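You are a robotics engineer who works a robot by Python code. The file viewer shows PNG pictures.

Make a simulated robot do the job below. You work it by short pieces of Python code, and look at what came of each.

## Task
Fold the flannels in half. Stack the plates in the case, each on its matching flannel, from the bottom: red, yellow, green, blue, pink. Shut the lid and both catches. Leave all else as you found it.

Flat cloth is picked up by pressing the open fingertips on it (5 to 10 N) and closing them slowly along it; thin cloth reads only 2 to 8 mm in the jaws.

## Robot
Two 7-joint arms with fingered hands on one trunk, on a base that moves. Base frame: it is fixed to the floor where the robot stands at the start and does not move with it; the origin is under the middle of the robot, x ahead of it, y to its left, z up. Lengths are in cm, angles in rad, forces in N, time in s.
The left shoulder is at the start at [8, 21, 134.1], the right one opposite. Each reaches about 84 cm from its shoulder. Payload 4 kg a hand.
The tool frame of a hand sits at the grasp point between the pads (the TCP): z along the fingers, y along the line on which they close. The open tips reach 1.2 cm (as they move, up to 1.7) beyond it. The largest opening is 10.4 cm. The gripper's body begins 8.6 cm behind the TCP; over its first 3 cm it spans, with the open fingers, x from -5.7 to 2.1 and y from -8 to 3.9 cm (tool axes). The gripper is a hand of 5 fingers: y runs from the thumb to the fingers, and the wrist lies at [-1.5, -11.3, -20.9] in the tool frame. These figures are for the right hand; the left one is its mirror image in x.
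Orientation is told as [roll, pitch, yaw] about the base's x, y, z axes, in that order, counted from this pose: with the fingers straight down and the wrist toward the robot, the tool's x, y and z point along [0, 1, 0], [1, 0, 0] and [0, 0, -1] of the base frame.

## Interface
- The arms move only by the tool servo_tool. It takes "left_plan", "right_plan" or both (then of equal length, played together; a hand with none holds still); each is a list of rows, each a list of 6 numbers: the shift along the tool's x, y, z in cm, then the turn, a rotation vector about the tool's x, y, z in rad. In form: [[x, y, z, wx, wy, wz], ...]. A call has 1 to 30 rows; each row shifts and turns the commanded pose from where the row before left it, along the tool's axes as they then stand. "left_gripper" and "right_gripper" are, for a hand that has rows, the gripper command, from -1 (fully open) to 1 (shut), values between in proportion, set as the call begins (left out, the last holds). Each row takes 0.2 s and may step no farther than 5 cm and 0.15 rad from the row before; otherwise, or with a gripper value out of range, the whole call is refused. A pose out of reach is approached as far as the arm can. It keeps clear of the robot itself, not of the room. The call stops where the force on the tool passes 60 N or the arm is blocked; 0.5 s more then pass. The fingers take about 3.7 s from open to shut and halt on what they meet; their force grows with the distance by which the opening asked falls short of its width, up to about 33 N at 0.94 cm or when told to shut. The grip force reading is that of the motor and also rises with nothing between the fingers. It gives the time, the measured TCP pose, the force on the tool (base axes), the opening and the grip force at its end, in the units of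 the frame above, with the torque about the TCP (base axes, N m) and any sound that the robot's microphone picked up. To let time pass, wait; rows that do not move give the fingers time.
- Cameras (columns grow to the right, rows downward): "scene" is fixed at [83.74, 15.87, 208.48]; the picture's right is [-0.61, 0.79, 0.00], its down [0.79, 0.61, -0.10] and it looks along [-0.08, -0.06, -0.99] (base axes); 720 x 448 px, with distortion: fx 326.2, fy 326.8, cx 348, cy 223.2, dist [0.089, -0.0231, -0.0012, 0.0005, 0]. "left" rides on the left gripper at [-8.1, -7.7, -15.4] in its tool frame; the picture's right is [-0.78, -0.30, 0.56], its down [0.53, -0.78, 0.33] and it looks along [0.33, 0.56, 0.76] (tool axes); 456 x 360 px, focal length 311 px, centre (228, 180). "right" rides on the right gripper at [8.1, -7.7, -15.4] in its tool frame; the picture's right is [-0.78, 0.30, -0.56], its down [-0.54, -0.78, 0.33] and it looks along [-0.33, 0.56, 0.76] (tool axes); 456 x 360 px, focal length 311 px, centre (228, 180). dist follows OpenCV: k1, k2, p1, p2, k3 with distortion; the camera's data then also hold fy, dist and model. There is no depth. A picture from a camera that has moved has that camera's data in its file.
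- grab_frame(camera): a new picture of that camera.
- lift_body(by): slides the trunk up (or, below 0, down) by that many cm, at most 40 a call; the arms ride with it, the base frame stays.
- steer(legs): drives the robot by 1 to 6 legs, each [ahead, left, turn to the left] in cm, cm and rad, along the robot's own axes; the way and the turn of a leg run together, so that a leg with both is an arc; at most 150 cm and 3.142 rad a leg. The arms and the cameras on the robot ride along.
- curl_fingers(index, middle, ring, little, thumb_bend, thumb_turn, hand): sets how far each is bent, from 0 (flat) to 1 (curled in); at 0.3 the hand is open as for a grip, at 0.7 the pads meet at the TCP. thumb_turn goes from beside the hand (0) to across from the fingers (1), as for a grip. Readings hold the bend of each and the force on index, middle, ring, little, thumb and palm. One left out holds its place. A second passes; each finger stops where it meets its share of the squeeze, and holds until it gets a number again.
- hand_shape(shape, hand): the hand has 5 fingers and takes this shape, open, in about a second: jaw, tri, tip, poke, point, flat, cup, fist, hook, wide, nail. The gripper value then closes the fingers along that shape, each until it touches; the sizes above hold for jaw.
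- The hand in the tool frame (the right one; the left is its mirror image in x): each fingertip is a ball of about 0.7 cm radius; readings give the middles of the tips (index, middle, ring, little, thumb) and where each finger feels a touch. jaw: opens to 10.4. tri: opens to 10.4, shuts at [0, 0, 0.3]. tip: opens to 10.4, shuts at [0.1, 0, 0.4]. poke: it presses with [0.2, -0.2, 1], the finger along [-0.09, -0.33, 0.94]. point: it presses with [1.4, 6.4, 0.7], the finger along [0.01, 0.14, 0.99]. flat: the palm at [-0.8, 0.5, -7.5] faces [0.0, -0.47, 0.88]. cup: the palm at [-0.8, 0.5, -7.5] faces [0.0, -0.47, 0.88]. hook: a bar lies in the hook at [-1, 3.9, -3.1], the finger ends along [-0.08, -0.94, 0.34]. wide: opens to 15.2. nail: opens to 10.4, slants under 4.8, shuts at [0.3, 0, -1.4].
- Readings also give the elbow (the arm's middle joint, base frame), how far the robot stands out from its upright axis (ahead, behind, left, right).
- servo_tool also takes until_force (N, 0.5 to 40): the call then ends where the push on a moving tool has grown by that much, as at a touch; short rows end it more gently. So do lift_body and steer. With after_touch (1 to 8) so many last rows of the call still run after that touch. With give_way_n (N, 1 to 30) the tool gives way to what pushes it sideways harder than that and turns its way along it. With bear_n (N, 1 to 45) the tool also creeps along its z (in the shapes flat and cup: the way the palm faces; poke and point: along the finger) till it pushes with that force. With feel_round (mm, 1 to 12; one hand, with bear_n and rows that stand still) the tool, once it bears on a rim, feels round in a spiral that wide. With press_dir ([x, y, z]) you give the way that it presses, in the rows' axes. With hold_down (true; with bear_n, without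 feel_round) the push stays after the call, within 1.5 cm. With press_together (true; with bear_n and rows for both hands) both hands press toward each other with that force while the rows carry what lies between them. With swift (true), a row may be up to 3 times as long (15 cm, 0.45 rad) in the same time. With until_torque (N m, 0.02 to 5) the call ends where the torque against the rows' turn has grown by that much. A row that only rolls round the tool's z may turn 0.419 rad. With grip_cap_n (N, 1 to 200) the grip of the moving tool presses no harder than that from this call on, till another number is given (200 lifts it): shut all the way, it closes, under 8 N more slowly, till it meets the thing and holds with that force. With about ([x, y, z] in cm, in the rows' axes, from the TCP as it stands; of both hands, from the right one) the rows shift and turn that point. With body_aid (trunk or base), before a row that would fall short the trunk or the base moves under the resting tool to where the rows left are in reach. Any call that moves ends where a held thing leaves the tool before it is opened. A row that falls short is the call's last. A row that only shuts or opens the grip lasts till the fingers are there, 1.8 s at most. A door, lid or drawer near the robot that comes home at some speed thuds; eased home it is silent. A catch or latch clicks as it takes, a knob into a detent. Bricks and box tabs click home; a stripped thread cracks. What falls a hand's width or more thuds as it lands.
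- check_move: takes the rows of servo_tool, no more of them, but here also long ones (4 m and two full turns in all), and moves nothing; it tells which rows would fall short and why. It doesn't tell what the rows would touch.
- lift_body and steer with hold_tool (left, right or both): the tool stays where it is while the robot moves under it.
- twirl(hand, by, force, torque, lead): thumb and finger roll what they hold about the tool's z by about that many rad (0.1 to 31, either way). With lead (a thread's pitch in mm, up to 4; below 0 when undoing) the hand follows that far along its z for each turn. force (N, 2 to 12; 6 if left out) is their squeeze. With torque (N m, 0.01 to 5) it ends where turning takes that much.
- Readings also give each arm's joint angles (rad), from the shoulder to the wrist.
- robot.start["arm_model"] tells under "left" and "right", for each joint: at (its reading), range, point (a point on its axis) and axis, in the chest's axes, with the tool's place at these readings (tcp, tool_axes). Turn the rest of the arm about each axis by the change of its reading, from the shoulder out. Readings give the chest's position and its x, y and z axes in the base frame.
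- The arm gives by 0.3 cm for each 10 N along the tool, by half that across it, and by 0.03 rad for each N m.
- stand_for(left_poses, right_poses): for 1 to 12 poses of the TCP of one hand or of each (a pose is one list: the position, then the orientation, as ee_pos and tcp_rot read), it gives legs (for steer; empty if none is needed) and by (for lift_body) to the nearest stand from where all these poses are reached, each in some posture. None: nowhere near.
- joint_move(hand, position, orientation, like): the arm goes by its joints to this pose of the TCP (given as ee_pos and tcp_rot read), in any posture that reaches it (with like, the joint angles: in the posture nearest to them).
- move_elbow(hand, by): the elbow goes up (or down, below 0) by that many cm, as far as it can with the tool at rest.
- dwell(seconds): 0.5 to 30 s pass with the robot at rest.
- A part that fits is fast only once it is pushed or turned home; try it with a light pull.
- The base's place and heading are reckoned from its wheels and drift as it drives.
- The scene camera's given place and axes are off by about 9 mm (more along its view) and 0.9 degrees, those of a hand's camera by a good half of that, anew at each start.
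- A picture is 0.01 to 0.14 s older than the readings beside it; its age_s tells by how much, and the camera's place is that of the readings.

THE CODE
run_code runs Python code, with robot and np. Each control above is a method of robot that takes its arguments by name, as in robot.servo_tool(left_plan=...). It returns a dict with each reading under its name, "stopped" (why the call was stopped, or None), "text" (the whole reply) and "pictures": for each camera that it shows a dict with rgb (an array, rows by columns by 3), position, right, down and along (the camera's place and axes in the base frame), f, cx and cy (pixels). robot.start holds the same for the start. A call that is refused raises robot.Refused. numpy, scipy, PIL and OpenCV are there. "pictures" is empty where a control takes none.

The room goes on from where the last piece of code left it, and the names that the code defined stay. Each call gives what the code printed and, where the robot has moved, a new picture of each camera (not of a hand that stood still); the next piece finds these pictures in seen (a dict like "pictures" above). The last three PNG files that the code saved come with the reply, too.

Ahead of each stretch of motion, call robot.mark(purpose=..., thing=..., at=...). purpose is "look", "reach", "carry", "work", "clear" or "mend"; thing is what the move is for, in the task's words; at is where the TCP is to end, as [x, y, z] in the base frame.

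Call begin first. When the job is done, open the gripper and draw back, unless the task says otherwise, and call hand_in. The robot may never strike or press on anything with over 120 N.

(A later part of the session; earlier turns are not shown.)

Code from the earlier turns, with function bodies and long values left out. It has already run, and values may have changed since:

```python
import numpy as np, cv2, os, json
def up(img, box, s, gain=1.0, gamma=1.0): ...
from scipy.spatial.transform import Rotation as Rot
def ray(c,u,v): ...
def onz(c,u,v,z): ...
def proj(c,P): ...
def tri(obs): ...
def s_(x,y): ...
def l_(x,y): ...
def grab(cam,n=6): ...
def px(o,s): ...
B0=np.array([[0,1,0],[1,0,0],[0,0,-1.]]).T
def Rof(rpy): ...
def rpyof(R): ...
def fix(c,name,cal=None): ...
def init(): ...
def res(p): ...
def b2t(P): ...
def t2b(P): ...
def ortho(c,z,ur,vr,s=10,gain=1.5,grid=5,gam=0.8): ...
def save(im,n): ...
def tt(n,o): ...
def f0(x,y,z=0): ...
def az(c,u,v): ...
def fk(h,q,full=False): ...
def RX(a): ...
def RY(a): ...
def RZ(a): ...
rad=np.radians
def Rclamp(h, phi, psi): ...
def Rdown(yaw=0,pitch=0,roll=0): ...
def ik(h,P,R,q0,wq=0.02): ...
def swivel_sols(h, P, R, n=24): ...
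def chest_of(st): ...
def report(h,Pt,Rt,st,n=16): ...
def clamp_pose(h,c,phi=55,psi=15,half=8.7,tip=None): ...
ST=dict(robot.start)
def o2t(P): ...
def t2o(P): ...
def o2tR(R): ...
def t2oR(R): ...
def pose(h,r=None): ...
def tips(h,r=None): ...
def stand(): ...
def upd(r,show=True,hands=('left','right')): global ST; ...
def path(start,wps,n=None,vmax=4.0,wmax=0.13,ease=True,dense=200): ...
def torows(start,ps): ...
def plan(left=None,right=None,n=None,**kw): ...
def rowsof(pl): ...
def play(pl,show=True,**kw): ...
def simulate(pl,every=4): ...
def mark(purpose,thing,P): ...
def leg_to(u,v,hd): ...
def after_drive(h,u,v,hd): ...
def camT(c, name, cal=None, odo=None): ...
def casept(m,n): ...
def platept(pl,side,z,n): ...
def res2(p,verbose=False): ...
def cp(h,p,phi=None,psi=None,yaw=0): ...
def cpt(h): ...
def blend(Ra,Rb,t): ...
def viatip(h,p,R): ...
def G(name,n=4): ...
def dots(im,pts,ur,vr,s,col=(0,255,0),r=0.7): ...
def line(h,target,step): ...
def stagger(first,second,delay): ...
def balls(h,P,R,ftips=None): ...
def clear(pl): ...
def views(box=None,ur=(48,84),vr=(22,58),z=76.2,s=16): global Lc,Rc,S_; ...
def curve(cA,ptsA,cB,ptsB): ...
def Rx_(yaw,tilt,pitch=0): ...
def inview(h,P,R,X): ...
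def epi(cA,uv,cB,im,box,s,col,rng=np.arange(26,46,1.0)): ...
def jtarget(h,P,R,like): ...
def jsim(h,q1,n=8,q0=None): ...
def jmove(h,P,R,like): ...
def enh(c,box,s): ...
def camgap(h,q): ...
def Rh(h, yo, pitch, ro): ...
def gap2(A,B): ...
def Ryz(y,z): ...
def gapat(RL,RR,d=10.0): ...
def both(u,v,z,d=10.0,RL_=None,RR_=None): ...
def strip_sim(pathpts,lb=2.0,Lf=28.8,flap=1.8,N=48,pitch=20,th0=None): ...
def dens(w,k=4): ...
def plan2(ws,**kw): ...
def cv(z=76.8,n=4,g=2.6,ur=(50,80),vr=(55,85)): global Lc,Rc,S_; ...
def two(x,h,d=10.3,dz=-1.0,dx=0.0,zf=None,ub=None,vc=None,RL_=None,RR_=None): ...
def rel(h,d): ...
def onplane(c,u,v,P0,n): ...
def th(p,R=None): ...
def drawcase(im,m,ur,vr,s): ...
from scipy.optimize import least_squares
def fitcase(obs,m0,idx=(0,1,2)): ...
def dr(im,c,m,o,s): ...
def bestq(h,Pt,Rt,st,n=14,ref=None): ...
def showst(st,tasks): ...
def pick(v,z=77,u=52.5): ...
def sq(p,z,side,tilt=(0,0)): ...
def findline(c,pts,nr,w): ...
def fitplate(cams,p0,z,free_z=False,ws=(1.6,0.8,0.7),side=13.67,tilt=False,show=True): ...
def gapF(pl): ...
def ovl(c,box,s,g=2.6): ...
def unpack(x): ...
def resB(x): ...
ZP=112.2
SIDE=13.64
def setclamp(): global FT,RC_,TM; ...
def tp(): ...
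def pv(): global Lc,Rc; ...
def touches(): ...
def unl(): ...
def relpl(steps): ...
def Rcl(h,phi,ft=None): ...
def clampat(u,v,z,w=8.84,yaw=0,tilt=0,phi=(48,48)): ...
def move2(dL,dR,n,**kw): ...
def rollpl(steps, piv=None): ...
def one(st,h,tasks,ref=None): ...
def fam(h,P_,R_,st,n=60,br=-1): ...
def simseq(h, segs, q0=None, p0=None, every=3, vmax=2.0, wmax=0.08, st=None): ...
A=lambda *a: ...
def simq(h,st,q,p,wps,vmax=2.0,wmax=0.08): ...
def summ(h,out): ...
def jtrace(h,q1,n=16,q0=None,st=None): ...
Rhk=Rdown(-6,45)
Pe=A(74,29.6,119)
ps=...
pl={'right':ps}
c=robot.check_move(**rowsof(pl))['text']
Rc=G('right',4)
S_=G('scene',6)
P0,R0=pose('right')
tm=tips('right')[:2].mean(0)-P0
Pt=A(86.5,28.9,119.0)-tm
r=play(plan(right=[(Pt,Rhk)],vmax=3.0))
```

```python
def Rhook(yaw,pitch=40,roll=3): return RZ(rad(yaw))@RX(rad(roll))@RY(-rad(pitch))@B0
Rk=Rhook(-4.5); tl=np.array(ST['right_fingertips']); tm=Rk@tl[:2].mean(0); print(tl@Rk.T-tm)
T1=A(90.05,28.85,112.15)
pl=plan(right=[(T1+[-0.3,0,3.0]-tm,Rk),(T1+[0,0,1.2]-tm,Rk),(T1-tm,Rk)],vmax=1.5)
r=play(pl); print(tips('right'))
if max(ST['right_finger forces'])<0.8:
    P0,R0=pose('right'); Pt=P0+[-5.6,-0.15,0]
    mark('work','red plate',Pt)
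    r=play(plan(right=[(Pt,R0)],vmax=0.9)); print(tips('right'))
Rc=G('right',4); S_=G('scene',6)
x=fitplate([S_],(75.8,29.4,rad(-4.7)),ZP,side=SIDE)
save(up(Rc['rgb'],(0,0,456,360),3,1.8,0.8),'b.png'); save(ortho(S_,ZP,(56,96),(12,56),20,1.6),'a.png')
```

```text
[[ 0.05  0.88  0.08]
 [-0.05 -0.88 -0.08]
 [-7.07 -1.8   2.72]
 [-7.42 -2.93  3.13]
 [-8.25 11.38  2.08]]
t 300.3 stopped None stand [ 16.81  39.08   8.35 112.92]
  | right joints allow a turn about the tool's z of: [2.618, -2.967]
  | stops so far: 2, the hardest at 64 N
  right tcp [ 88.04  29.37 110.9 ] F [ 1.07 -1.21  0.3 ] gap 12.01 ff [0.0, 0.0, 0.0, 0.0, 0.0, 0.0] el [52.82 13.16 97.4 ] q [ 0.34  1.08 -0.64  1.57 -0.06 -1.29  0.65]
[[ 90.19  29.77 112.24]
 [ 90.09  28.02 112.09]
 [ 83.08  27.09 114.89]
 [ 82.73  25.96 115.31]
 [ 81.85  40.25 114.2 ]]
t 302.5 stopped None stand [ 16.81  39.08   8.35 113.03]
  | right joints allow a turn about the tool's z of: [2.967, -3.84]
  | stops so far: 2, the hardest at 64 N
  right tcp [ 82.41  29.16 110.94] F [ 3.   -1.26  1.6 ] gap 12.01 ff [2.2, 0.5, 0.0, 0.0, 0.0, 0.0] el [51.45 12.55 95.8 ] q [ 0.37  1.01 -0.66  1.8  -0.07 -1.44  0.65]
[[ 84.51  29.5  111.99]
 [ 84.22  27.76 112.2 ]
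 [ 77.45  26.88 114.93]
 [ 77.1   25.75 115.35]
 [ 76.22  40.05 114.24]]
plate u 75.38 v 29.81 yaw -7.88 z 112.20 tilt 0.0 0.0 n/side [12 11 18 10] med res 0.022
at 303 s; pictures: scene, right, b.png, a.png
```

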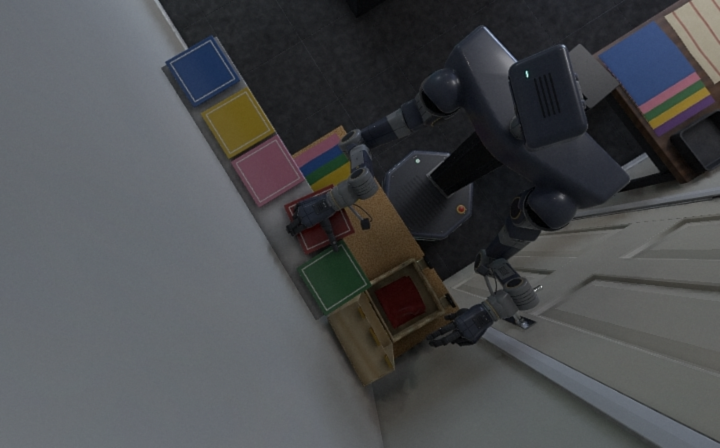

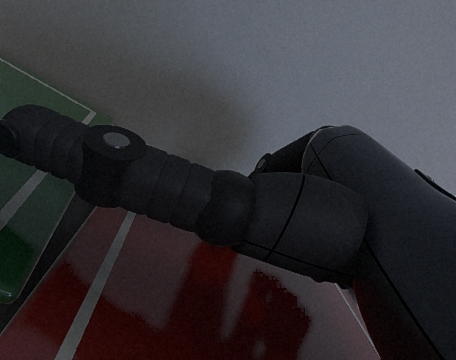

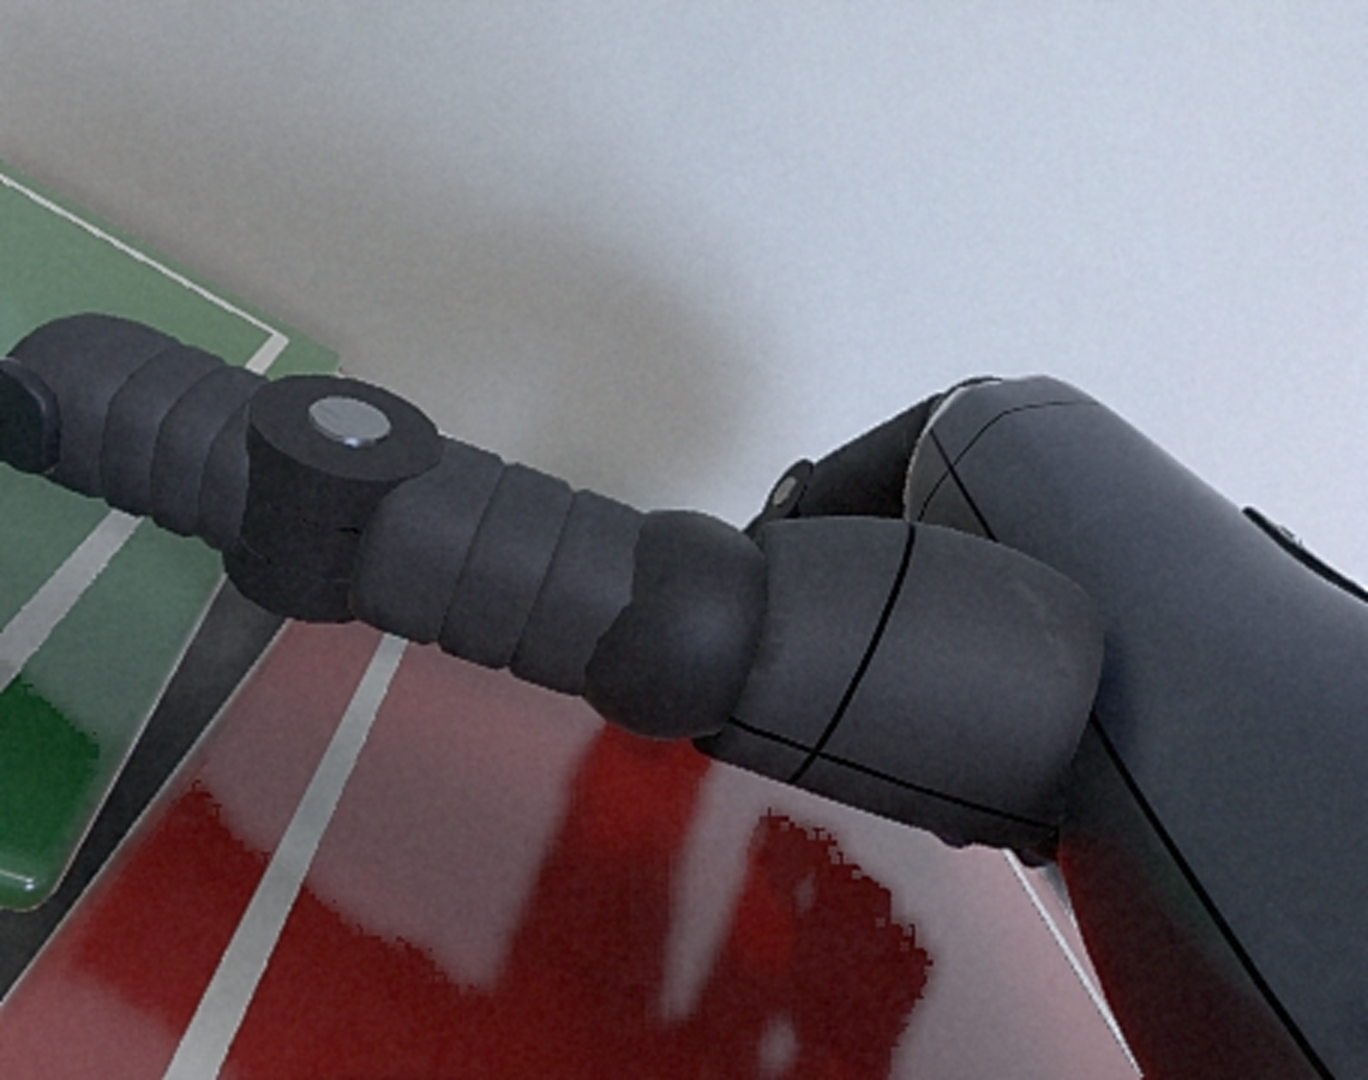

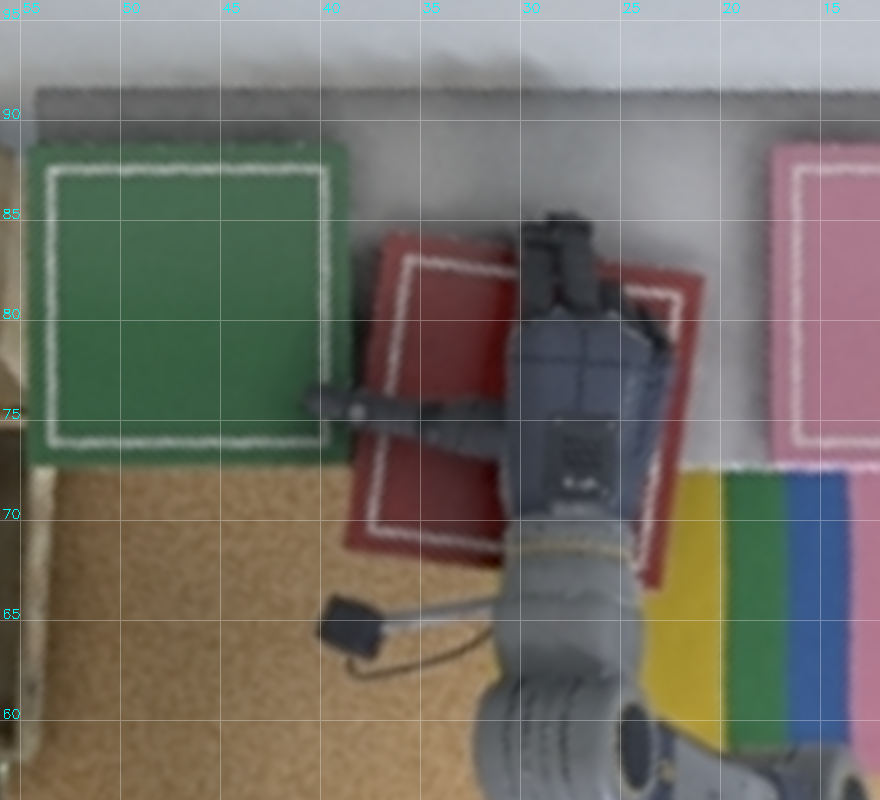

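```python
PR=x.copy(); yw=np.degrees(PR[2]); ax=A(np.cos(PR[2]),np.sin(PR[2]),0); Cn=A(PR[0],PR[1],111.95)
Pg=Cn-ax*(8-2.5); print(Pg)
P0,R0=pose('right')
w1=[(P0+[0.5,0,1.0],R0),(P0+[-0.5,0,4.5],R0)]
w2=[(A(76,29.8,119),Rdown(-6,47)),(A(67.5,30.8,119),Rdown(yw,62)),(Cn-ax*10.6+[0,0,3.0],Rdown(yw,78)),(Cn-ax*9.8+[0,0,0.2],Rdown(yw,86)),(Pg,Rdown(yw,88))]
w3=[(A(70,30.5,117),Rdown(-6,80)),(A(68,38,124),Rdown(15,55)),(A(63,52,115),Rdown(55,45)),(A(65.5,62,100),Rdown(88,50)),(A(65.5,67,87),Rdown(88,58)),(A(65.5,64.5,83),Rdown(88,45)),(A(65.5,65,80),Rdown(88,15))]
q,p=simseq('right',[(113,w1+w2),(113,w3)],every=3)
```

```text
[ 69.93  30.56 111.95]
trunk 113
   0 tcp [ 83  29 113] el [52 13 97] wr [ 61  29 121] q [ 0.4  1.1 -0.6  1.7 -0.  -1.4  0.6] dq0.06 
   3 tcp [ 80  29 118] el [ 54  13 100] wr [ 57  30 125] q [ 0.3  1.2 -0.6  1.8 -0.  -1.6  0.6] dq0.05 
   6 tcp [ 74  30 119] el [ 54  13 100] wr [ 51  31 124] q [ 0.3  1.2 -0.7  2.  -0.2 -1.7  0.6] dq0.08 
   9 tcp [ 68  31 119] el [53 13 98] wr [ 45  32 120] q [ 0.3  1.1 -0.9  2.2 -0.4 -1.8  0.7] dq0.10 
  12 tcp [ 65  31 116] el [48 10 93] wr [ 42  33 112] q [ 0.5  0.9 -1.3  2.3 -0.9 -1.6  0.9] dq0.18 
  15 tcp [ 66  31 112] el [41  5 91] wr [ 44  33 102] q [ 0.9  0.7 -1.8  2.2 -1.4 -1.4  1.3] dq0.15 
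  17 tcp [ 70  31 112] el [42  4 92] wr [ 49  32 101] q [ 0.9  0.8 -1.7  2.1 -1.3 -1.3  1.4] dq0.06 
trunk 113
   0 tcp [ 70  31 114] el [43  5 92] wr [ 48  32 104] q [ 0.8  0.8 -1.6  2.1 -1.2 -1.3  1.3] dq0.14 
   3 tcp [ 70  31 119] el [48  6 96] wr [ 47  30 114] q [ 0.7  1.  -1.2  2.3 -0.6 -1.3  1. ] dq0.20 
   6 tcp [ 69  34 123] el [ 53   9 101] wr [ 46  30 121] q [ 0.5  1.2 -0.9  2.2 -0.1 -1.5  0.8] dq0.15 
   9 tcp [ 68  38 124] el [ 55  12 105] wr [ 46  30 127] q [ 0.4  1.4 -0.7  2.1  0.2 -1.6  0.7] dq0.09 
  12 tcp [ 66  43 122] el [ 55  12 104] wr [ 46  30 126] q [ 0.4  1.3 -0.7  2.1  0.4 -1.5  0.7] dq0.05 
  15 tcp [ 64  47 119] el [ 54  13 101] wr [ 48  31 124] q [ 0.3  1.2 -0.7  2.1  0.5 -1.3  0.6] dq0.05 
  18 tcp [ 63  52 115] el [53 13 99] wr [ 51  32 122] q [ 0.3  1.1 -0.8  2.   0.7 -1.2  0.4] dq0.07 
  21 tcp [ 64  56 111] el [51 13 96] wr [ 55  34 117] q [ 0.3  1.  -0.9  1.9  0.9 -0.9  0.1] dq0.11 
  24 tcp [ 65  59 106] el [50 13 94] wr [ 61  36 111] q [ 0.3  0.9 -1.   1.7  1.3 -0.7 -0.3] dq0.18 
  27 tcp [ 65  62 101] el [50 16 93] wr [ 66  38 106] q [ 0.2  0.9 -0.9  1.4  1.7 -0.7 -0.9] dq0.18 
  30 tcp [66 64 95] el [48 19 91] wr [66 41 99] q [ 0.1  0.8 -0.8  1.2  1.9 -0.7 -1.2] dq0.10 
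  33 tcp [66 67 90] el [45 21 89] wr [66 43 92] q [-0.   0.7 -0.7  1.1  2.  -0.8 -1.6] dq0.12 
  36 tcp [66 66 85] el [45 21 89] wr [66 42 89] q [-0.   0.7 -0.7  1.   2.  -0.8 -1.6] dq0.09 
  39 tcp [66 65 82] el [47 20 90] wr [66 43 91] q [ 0.1  0.8 -0.9  1.   1.8 -0.7 -1.3] dq0.12 
  42 tcp [66 65 80] el [50 20 94] wr [66 46 95] q [ 0.   0.9 -1.1  1.   1.6 -0.7 -0.9] dq0.11 
  44 tcp [66 65 80] el [52 22 97] wr [66 49 97] q [-0.   1.  -1.2  1.   1.5 -0.8 -0.7] dq0.09
at 303 s; pictures: none, as the robot has not moved
```

```python
mark('reach','red plate',Pg)
r=play(plan(right=w1,vmax=1.8,ease=False),show=False)
pl=plan(right=w2[:-1],vmax=2.2,wmax=0.09); print(len(pl['right']))
r=play(pl,right_gripper=0.3)
print(ST['right_fingertips'],ST['right_bend']); print(tips('right'))
Rc=G('right',4); S_=G('scene',6)
x=fitplate([S_],PR[:3],ZP,side=SIDE)
save(up(Rc['rgb'],(0,0,456,360),3,1.8,0.8),'b.png'); save(ortho(S_,ZP,(56,96),(12,56),20,1.6),'a.png')
```

```text
14
t 306.9 stopped None stand [ 16.81  39.08   8.35 112.96]
  | right joints allow a turn about the tool's z of: [3.84, -1.396]
  | stops so far: 2, the hardest at 64 N
  right tcp [ 65.72  31.21 112.09] F [ 0.56 -3.94 -0.5 ] gap 3.59 ff [0.0, 0.1, 0.0, 0.1, 0.1, 0.0] el [43.94  4.33 92.5 ] q [ 0.8   0.8  -1.79  2.2  -1.33 -1.49  1.28]
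[[0.93, 2.44, 0.37], [-0.86, 2.49, 0.48], [-2.47, -0.85, -5.45], [-3.7, -0.75, -6.14], [-0.03, -2.62, 0.32]] [0.56, 0.56, 0.95, 0.96, 0.56, 1.0]
[[ 66.37  32.05 114.5 ]
 [ 66.23  30.26 114.54]
 [ 59.93  29.54 111.6 ]
 [ 59.08  28.42 111.74]
 [ 65.85  31.17 109.45]]
plate u 75.37 v 29.79 yaw -7.92 z 112.20 tilt 0.0 0.0 n/side [22 22 22 22] med res 0.018
at 307 s; pictures: scene, right, b.png, a.png
```

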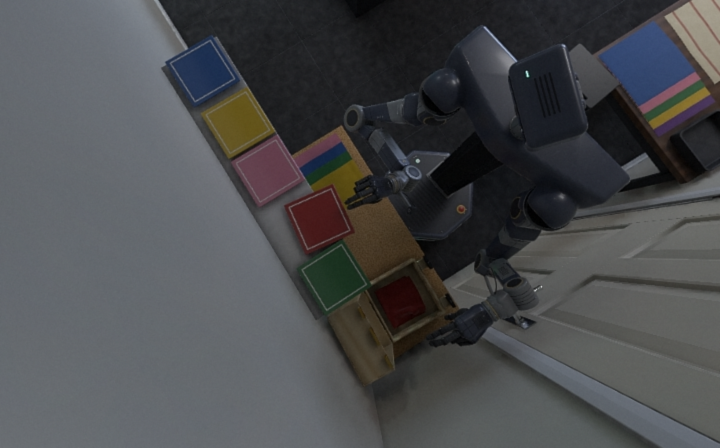

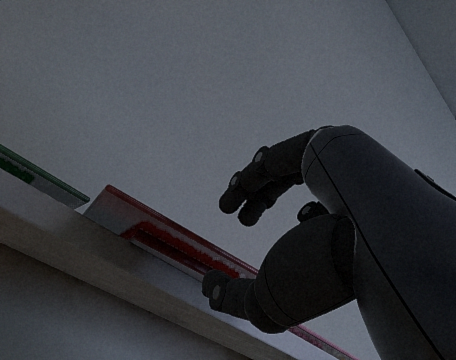

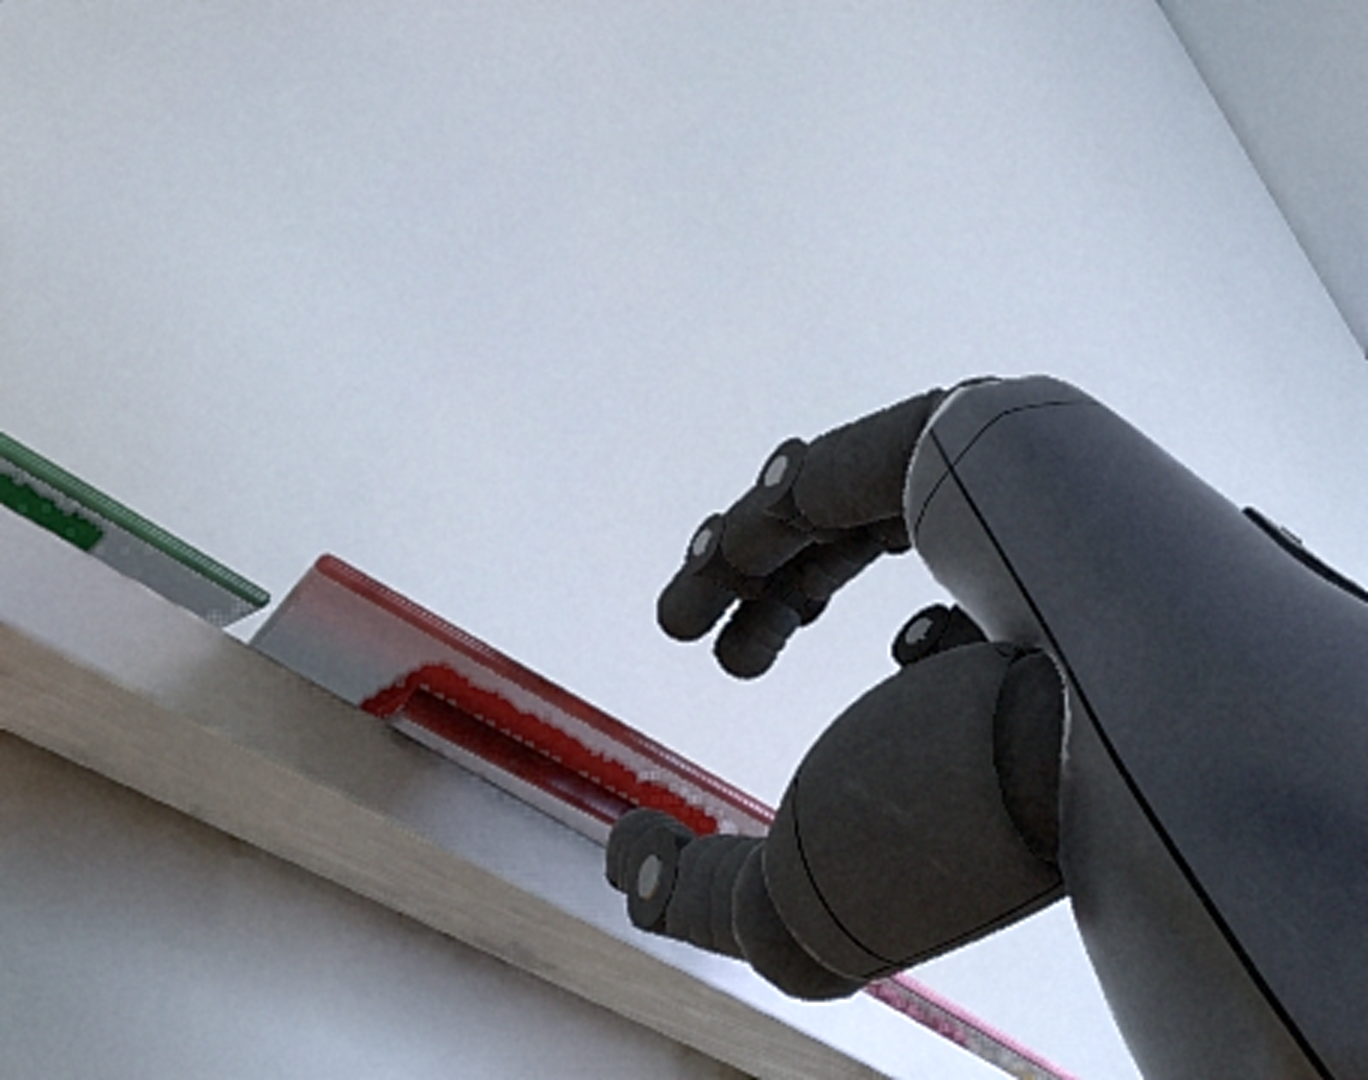

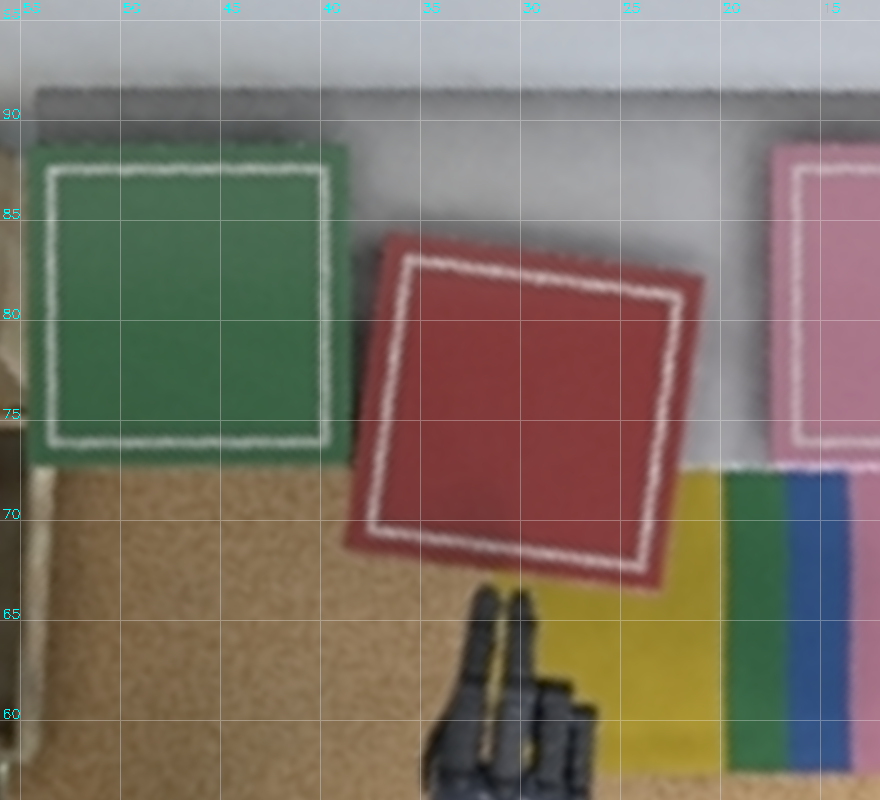

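```python
Pg=Cn-ax*(8-2.35); Rg=Rdown(yw,88)
r=play(plan(right=[(Pg,Rg)],vmax=1.6),show=False,right_gripper=0.55)
r=upd(robot.servo_tool(right_plan=[[0,0,0,0,0,0]],right_gripper=1.0),hands=('right',))
print(ST['right_fingertips'],ST['right_bend'],ST['right_finger_force']); print(tips('right'))
def tch(h='right'): return [np.round(pose(h)[0]+pose(h)[1]@np.array(t),2).tolist() if t is not None else None for t in (ST.get(h+'_touch') or [])]
print(tch())
Rc=G('right',4); S_=G('scene',6)
x=fitplate([S_,Rc],PR[:3],ZP,side=SIDE,free_z=True,tilt=True); x=fitplate([S_],PR[:3],ZP,side=SIDE)
save(up(Rc['rgb'],(0,0,456,360),3,1.8,0.8),'b.png'); save(ortho(S_,ZP,(56,96),(12,56),20,1.6),'a.png')
```

```text
t 310.3 stopped None stand [ 16.81  39.08   8.35 112.97]
  | right joints allow a turn about the tool's z of: [4.189, -1.222]
  | stops so far: 2, the hardest at 64 N
  right tcp [ 69.8   30.51 112.02] F [-0.08 -3.32  1.3 ] gap 0.0 ff [15.0, 17.2, 0.1, 0.0, 30.8, 0.0] el [44.17  3.13 93.6 ] q [ 0.84  0.86 -1.73  2.09 -1.3  -1.4   1.43]
[[0.78, 0.61, 0.28], [-0.93, 0.62, 0.37], [-2.46, -0.62, -6.03], [-3.57, -0.67, -6.73], [0.01, -0.7, 0.21]] [0.7, 0.7, 0.99, 1.0, 0.7, 1.0] 33.3
[[ 70.21  31.24 112.62]
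 [ 70.06  29.53 112.63]
 [ 63.48  28.89 111.58]
 [ 62.64  27.88 111.55]
 [ 69.99  30.49 111.31]]
[[70.22, 31.31, 112.22], [70.15, 29.49, 112.25], None, None, [70.0, 30.48, 111.77]]
plate u 75.34 v 29.86 yaw -7.41 z 112.38 tilt 0.0 -0.1 n/side [22 16 22 22] med res 0.017
plate u 75.35 v 29.83 yaw -7.40 z 112.20 tilt 0.0 0.0 n/side [22 16 22 22] med res 0.018
at 310 s; pictures: scene, right, b.png, a.png
```

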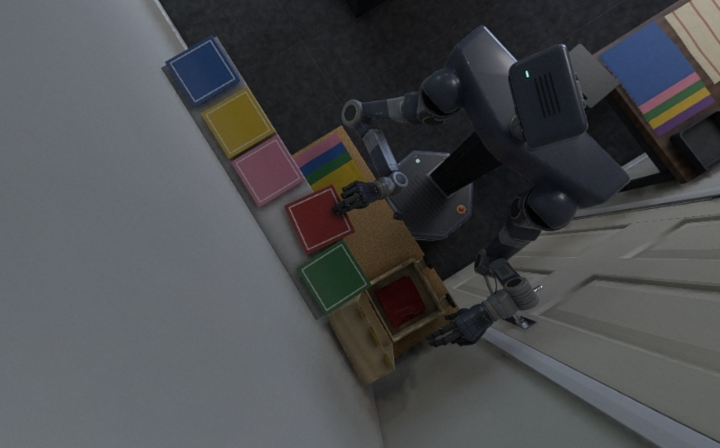

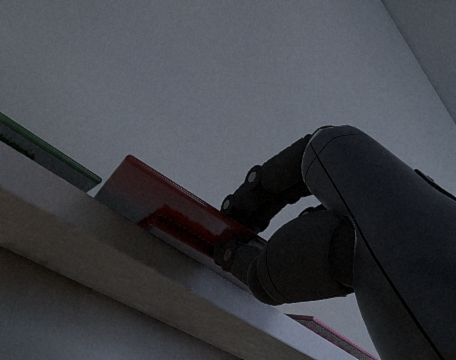

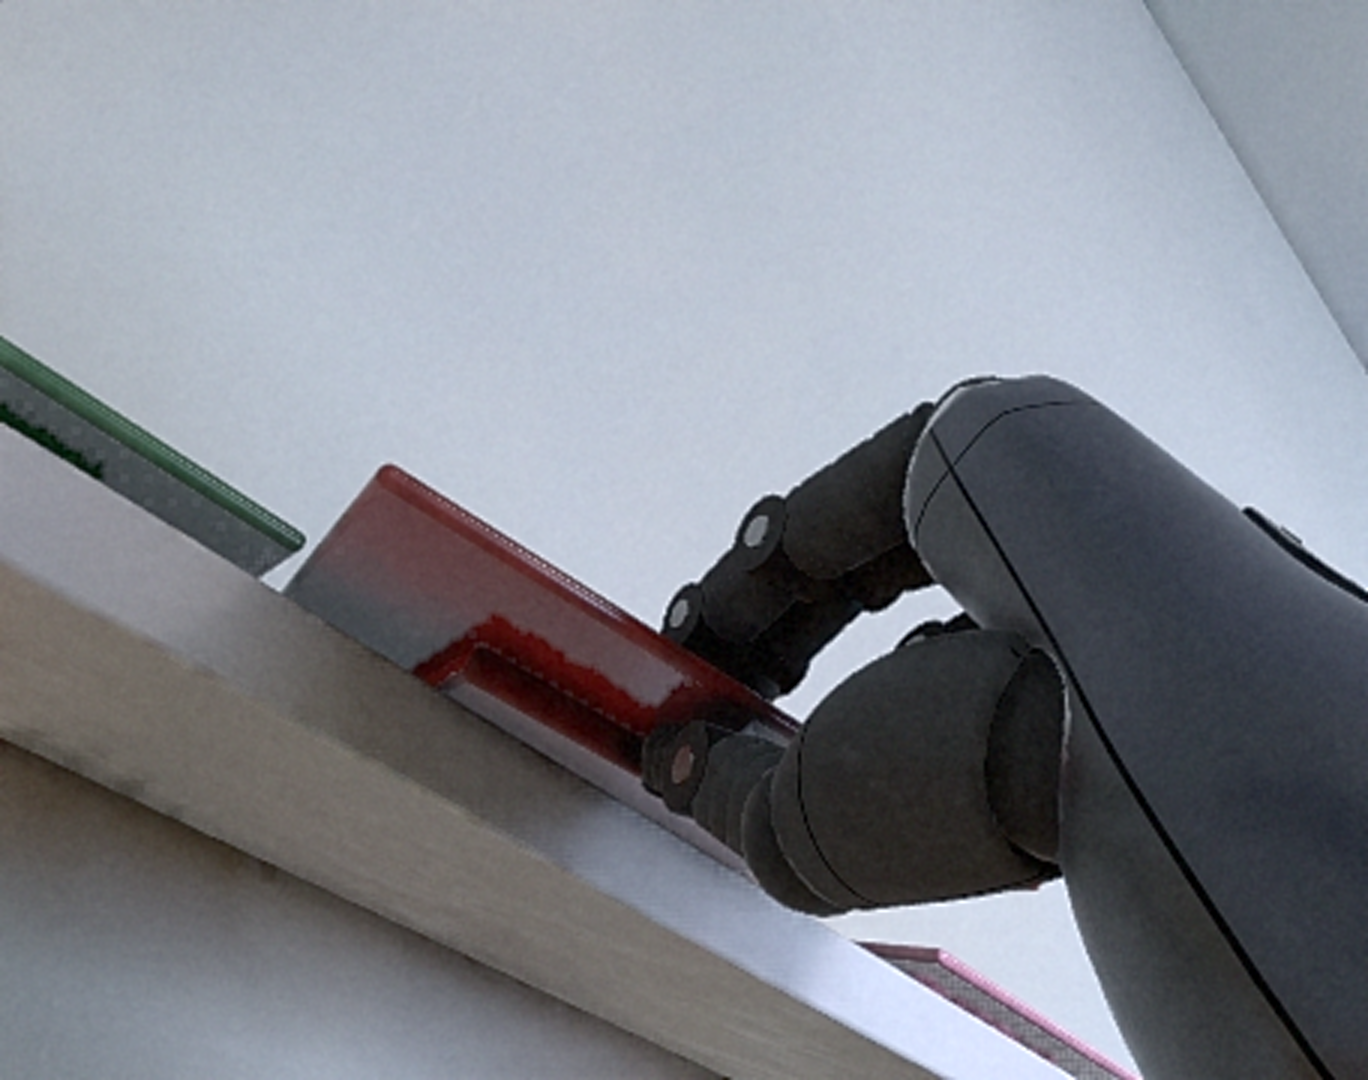

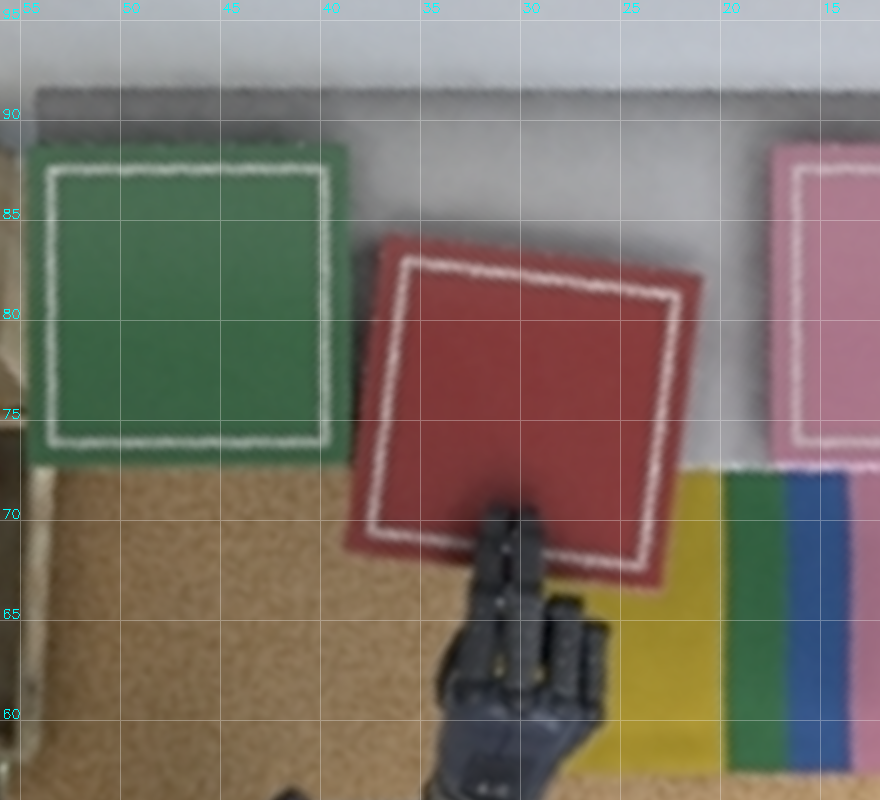

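```python
P0,R0=pose('right')
mark('carry','red plate',A(65.5,65,80))
r=play(plan(right=[(P0+[0.2,-0.1,3.5],R0)],vmax=0.8))
print(ST['right_fingertips'],ST['right_bend'],ST['right_finger_force']); print(tips('right')); print(tch())
Rc=G('right',4); S_=G('scene',6)
save(up(Rc['rgb'],(0,0,456,360),3,1.8,0.8),'b.png'); save(ortho(S_,114,(56,96),(12,56),20,1.6),'a.png')
Lc=G('left',4); save(up(Lc['rgb'],(0,0,456,360),2,1.8,0.8),'c.png')
```

```text
t 312.0 stopped None stand [ 16.81  39.08   8.35 112.96]
  | right joints allow a turn about the tool's z of: [4.014, -1.222]
  | stops so far: 2, the hardest at 64 N
  right tcp [ 70.1   30.46 115.43] F [ 0.84 -3.84 -4.5 ] gap 0.0 ff [15.5, 15.5, 0.0, 0.1, 43.6, 0.0] el [45.89  3.66 94.7 ] q [ 0.77  0.91 -1.6   2.13 -1.17 -1.38  1.32]
[[0.78, 0.78, 0.33], [-0.8, 0.78, 0.49], [-2.51, -0.41, -6.54], [-3.72, -0.57, -7.12], [0.05, -0.57, 0.16]] [0.69, 0.7, 1.0, 1.0, 0.7, 1.0] 33.1
[[ 70.56  31.18 116.2 ]
 [ 70.51  29.59 116.19]
 [ 63.27  28.85 115.28]
 [ 62.53  27.73 115.14]
 [ 70.24  30.49 114.85]]
[[70.6, 31.33, 115.75], [70.37, 29.61, 115.66], None, None, [70.58, 30.52, 115.01]]
at 312 s; pictures: scene, right, b.png, a.png, c.png
```

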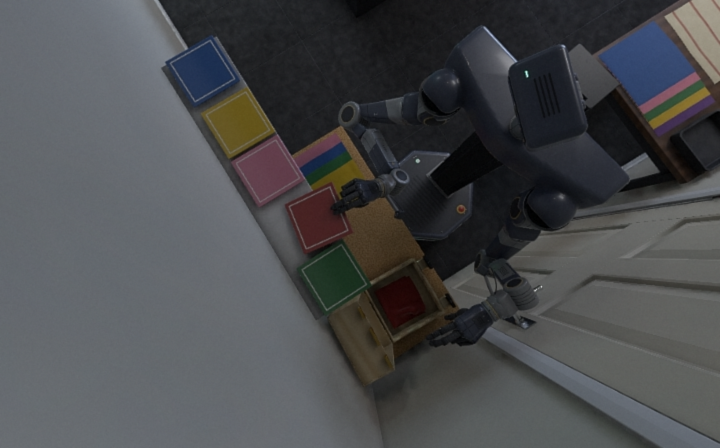

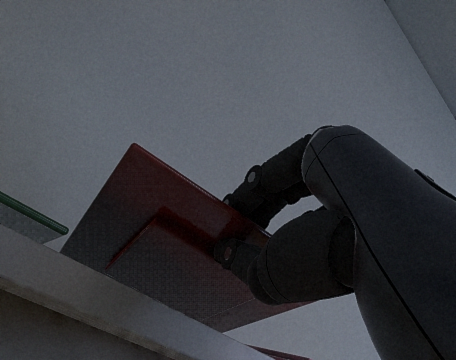

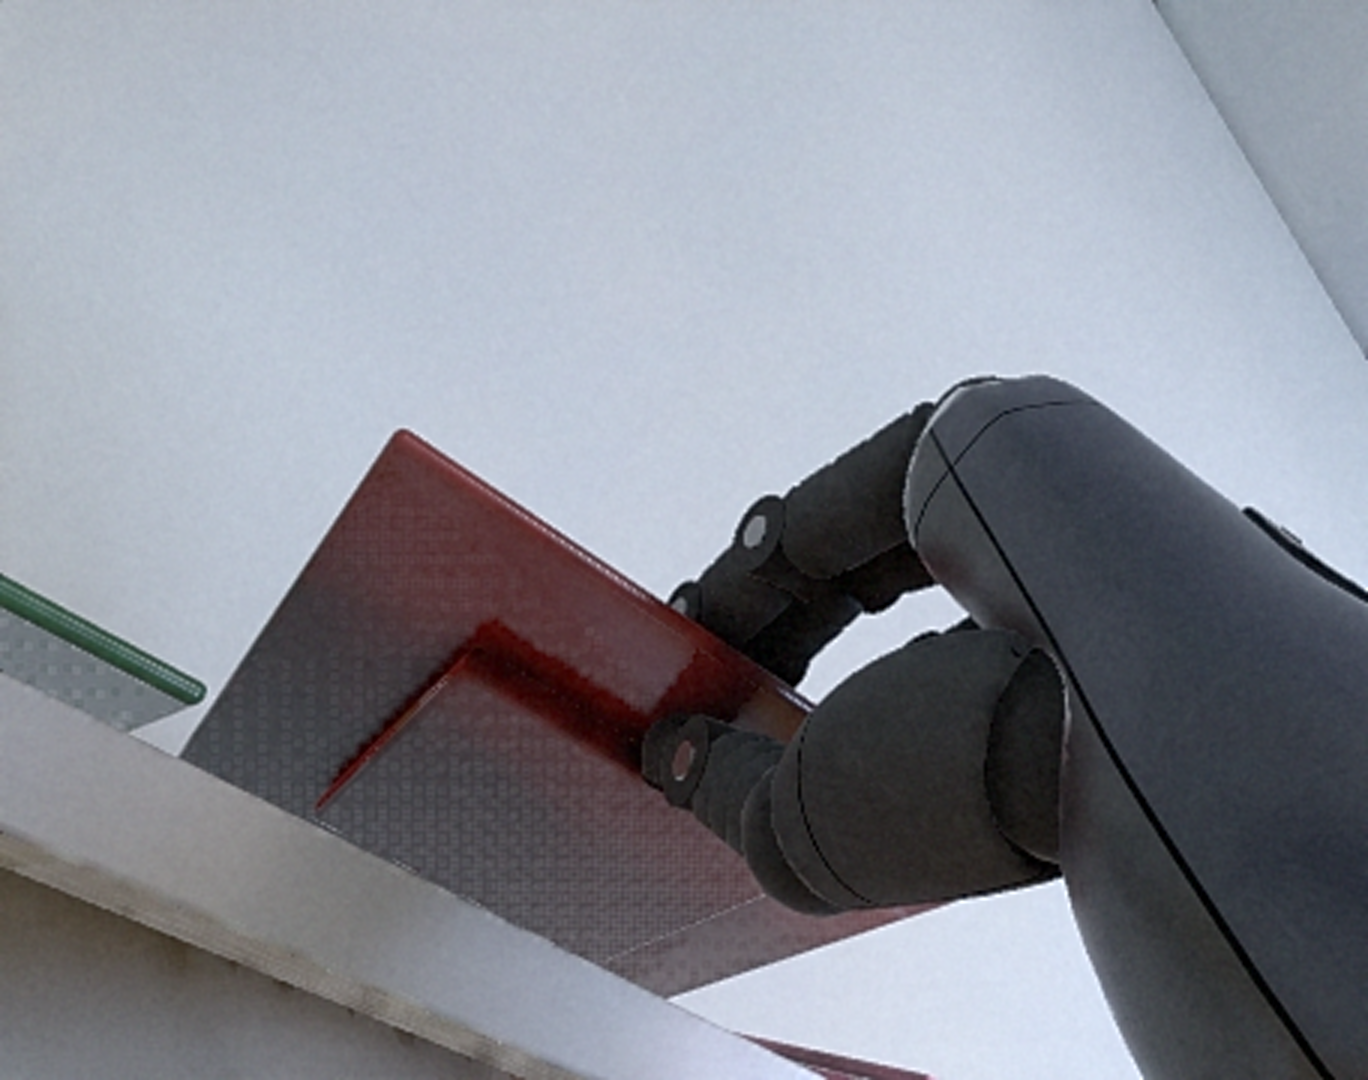

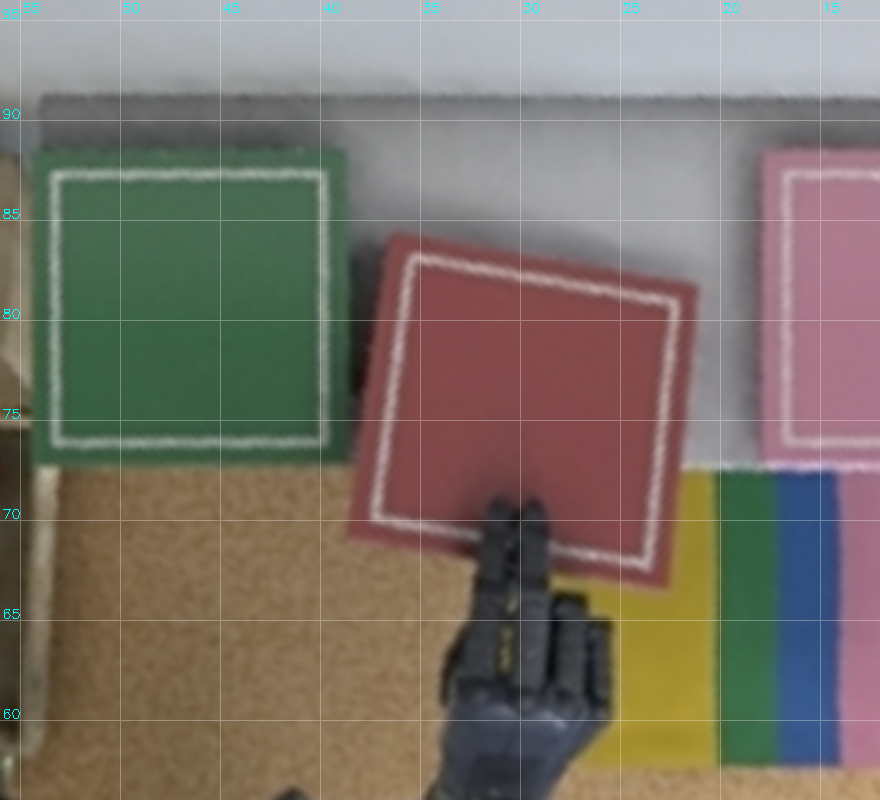

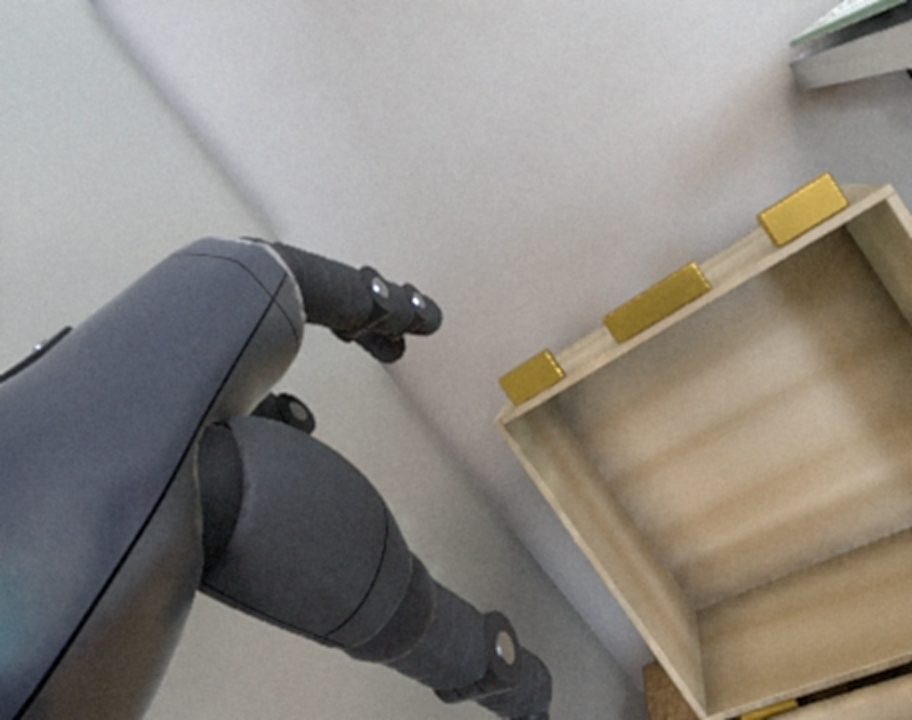

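```python
def plateT(x): return np.array([x[0],x[1],x[3]]),RZ(x[2])@RY(x[4])@RX(x[5])
def fitP(cams,C0,R0,ws=(1.6,0.8,0.7),extra=None,prior=None,show=True):
    # general 6-dof white-line fit; C0 = centre of the top face, R0 = plate axes (x away from the hand, z = top normal)
    t=np.linspace(-0.42,0.42,22); L=[];N=[]
    for n in ([1,0,0],[-1,0,0],[0,1,0],[0,-1,0]):
        n=np.array(n,float); d=np.array([-n[1],n[0],0])
        for s in t: L.append(n*SIDE/2+d*s*SIDE); N.append(n)
    L=np.array(L);N=np.array(N); C=np.array(C0,float); R=R0.copy()
    for w in ws:
        ob=[(c,i,r_) for c in cams if (b2t(c['position'])-C)@R[:,2]>0 for i,r_ in findline(c,L@R.T+C,N@R.T,w)]
        if len(ob)<8: print('few',len(ob)); return None
        O=np.array([b2t(c['position']) for c,i,r_ in ob]); D=np.array([b2t(r_) for c,i,r_ in ob]); I=[i for c,i,r_ in ob]
        def res(y):
            Rr=R@Rot.from_rotvec(y[3:]).as_matrix(); Cc=C+y[:3]; pts=L[I]@Rr.T+Cc; nz=Rr[:,2]
            X=O+D*(((pts-O)@nz)/(D@nz))[:,None]; e=[((X-pts)*(N[I]@Rr.T)).sum(1)]
            if extra: e.append(extra(Cc,Rr))
            if prior is not None: e.append(np.repeat(((Rr.T@(prior-Cc))[2]+0.25)*0.5,6))
            return np.concatenate(e)
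        s=least_squares(res,np.zeros(6),loss='cauchy',f_scale=0.08); C=C+s.x[:3]; R=R@Rot.from_rotvec(s.x[3:]).as_matrix()
    if show: print('n/side',np.bincount(np.array(I)//22,minlength=4),'med res %.3f'%np.median(np.abs(s.fun))); descP(C,R)
    return C,R
def descP(C,R,h='right'):
    e=Rot.from_matrix(R).as_euler('ZYX',degrees=True); P_,R_=pose(h)
    print('plate C',C,'yaw/pitch/roll',e,' TCP in plate',R.T@(P_-C))
    print('  bottom corners',np.round([C+R@A(a*8,b*8,-0.5) for a,b in((1,1),(1,-1),(-1,1),(-1,-1))],1).tolist())
    Rn=R_.T@R; print('  in hand: droop %.1f swing %.1f roll %.1f'%(np.degrees(np.arctan2(-Rn[1,0],Rn[2,0])),np.degrees(np.arcsin(Rn[0,0])),np.degrees(np.arcsin(Rn[1,1]))))
def drawP(c,C,R,s=3,g=1.8,box=None):
    box=box or (0,0,c['rgb'].shape[1],c['rgb'].shape[0]); im=up(c['rgb'],box,s,g,0.8).copy()
    for hs,z,col in ((8,0,(255,255,0)),(8,-0.5,(0,255,255)),(4.35,-1.2,(0,255,0))):
        cs=np.array([(1,1),(1,-1),(-1,-1),(-1,1),(1,1)])*hs
        for a,b in zip(cs[:-1],cs[1:]):
            X=np.array([[*(a+(b-a)*t),z] for t in np.linspace(0,1,25)])@R.T+C
            ok=(t2b(X)-np.array(c['position']))@np.array(c['along'])>2
            for q in (proj(c,t2b(X))[ok]-box[:2]+.5)*s-.5: cv2.circle(im,(int(q[0]),int(q[1])),1,col,-1)
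    return im
pin=tips('right')[[0,1,4,4]].mean(0)
C1,R1=fitP([S_],A(75.5,29.7,114.5),RZ(rad(-9))@RY(rad(13)),prior=pin)
save(drawP(Rc,C1,R1),'b.png')
```

```text
n/side [22 15 22 22] med res 0.015
plate C [ 75.6   29.7  114.48] yaw/pitch/roll [-8.93 13.97  2.55]  TCP in plate [-5.62 -0.12 -0.41]
  bottom corners [[84.5, 36.4, 112.4], [81.8, 20.7, 111.7], [69.1, 38.8, 116.3], [66.5, 23.1, 115.6]]
  in hand: droop 11.7 swing -1.2 roll 2.4
at 312 s; pictures: b.png
```

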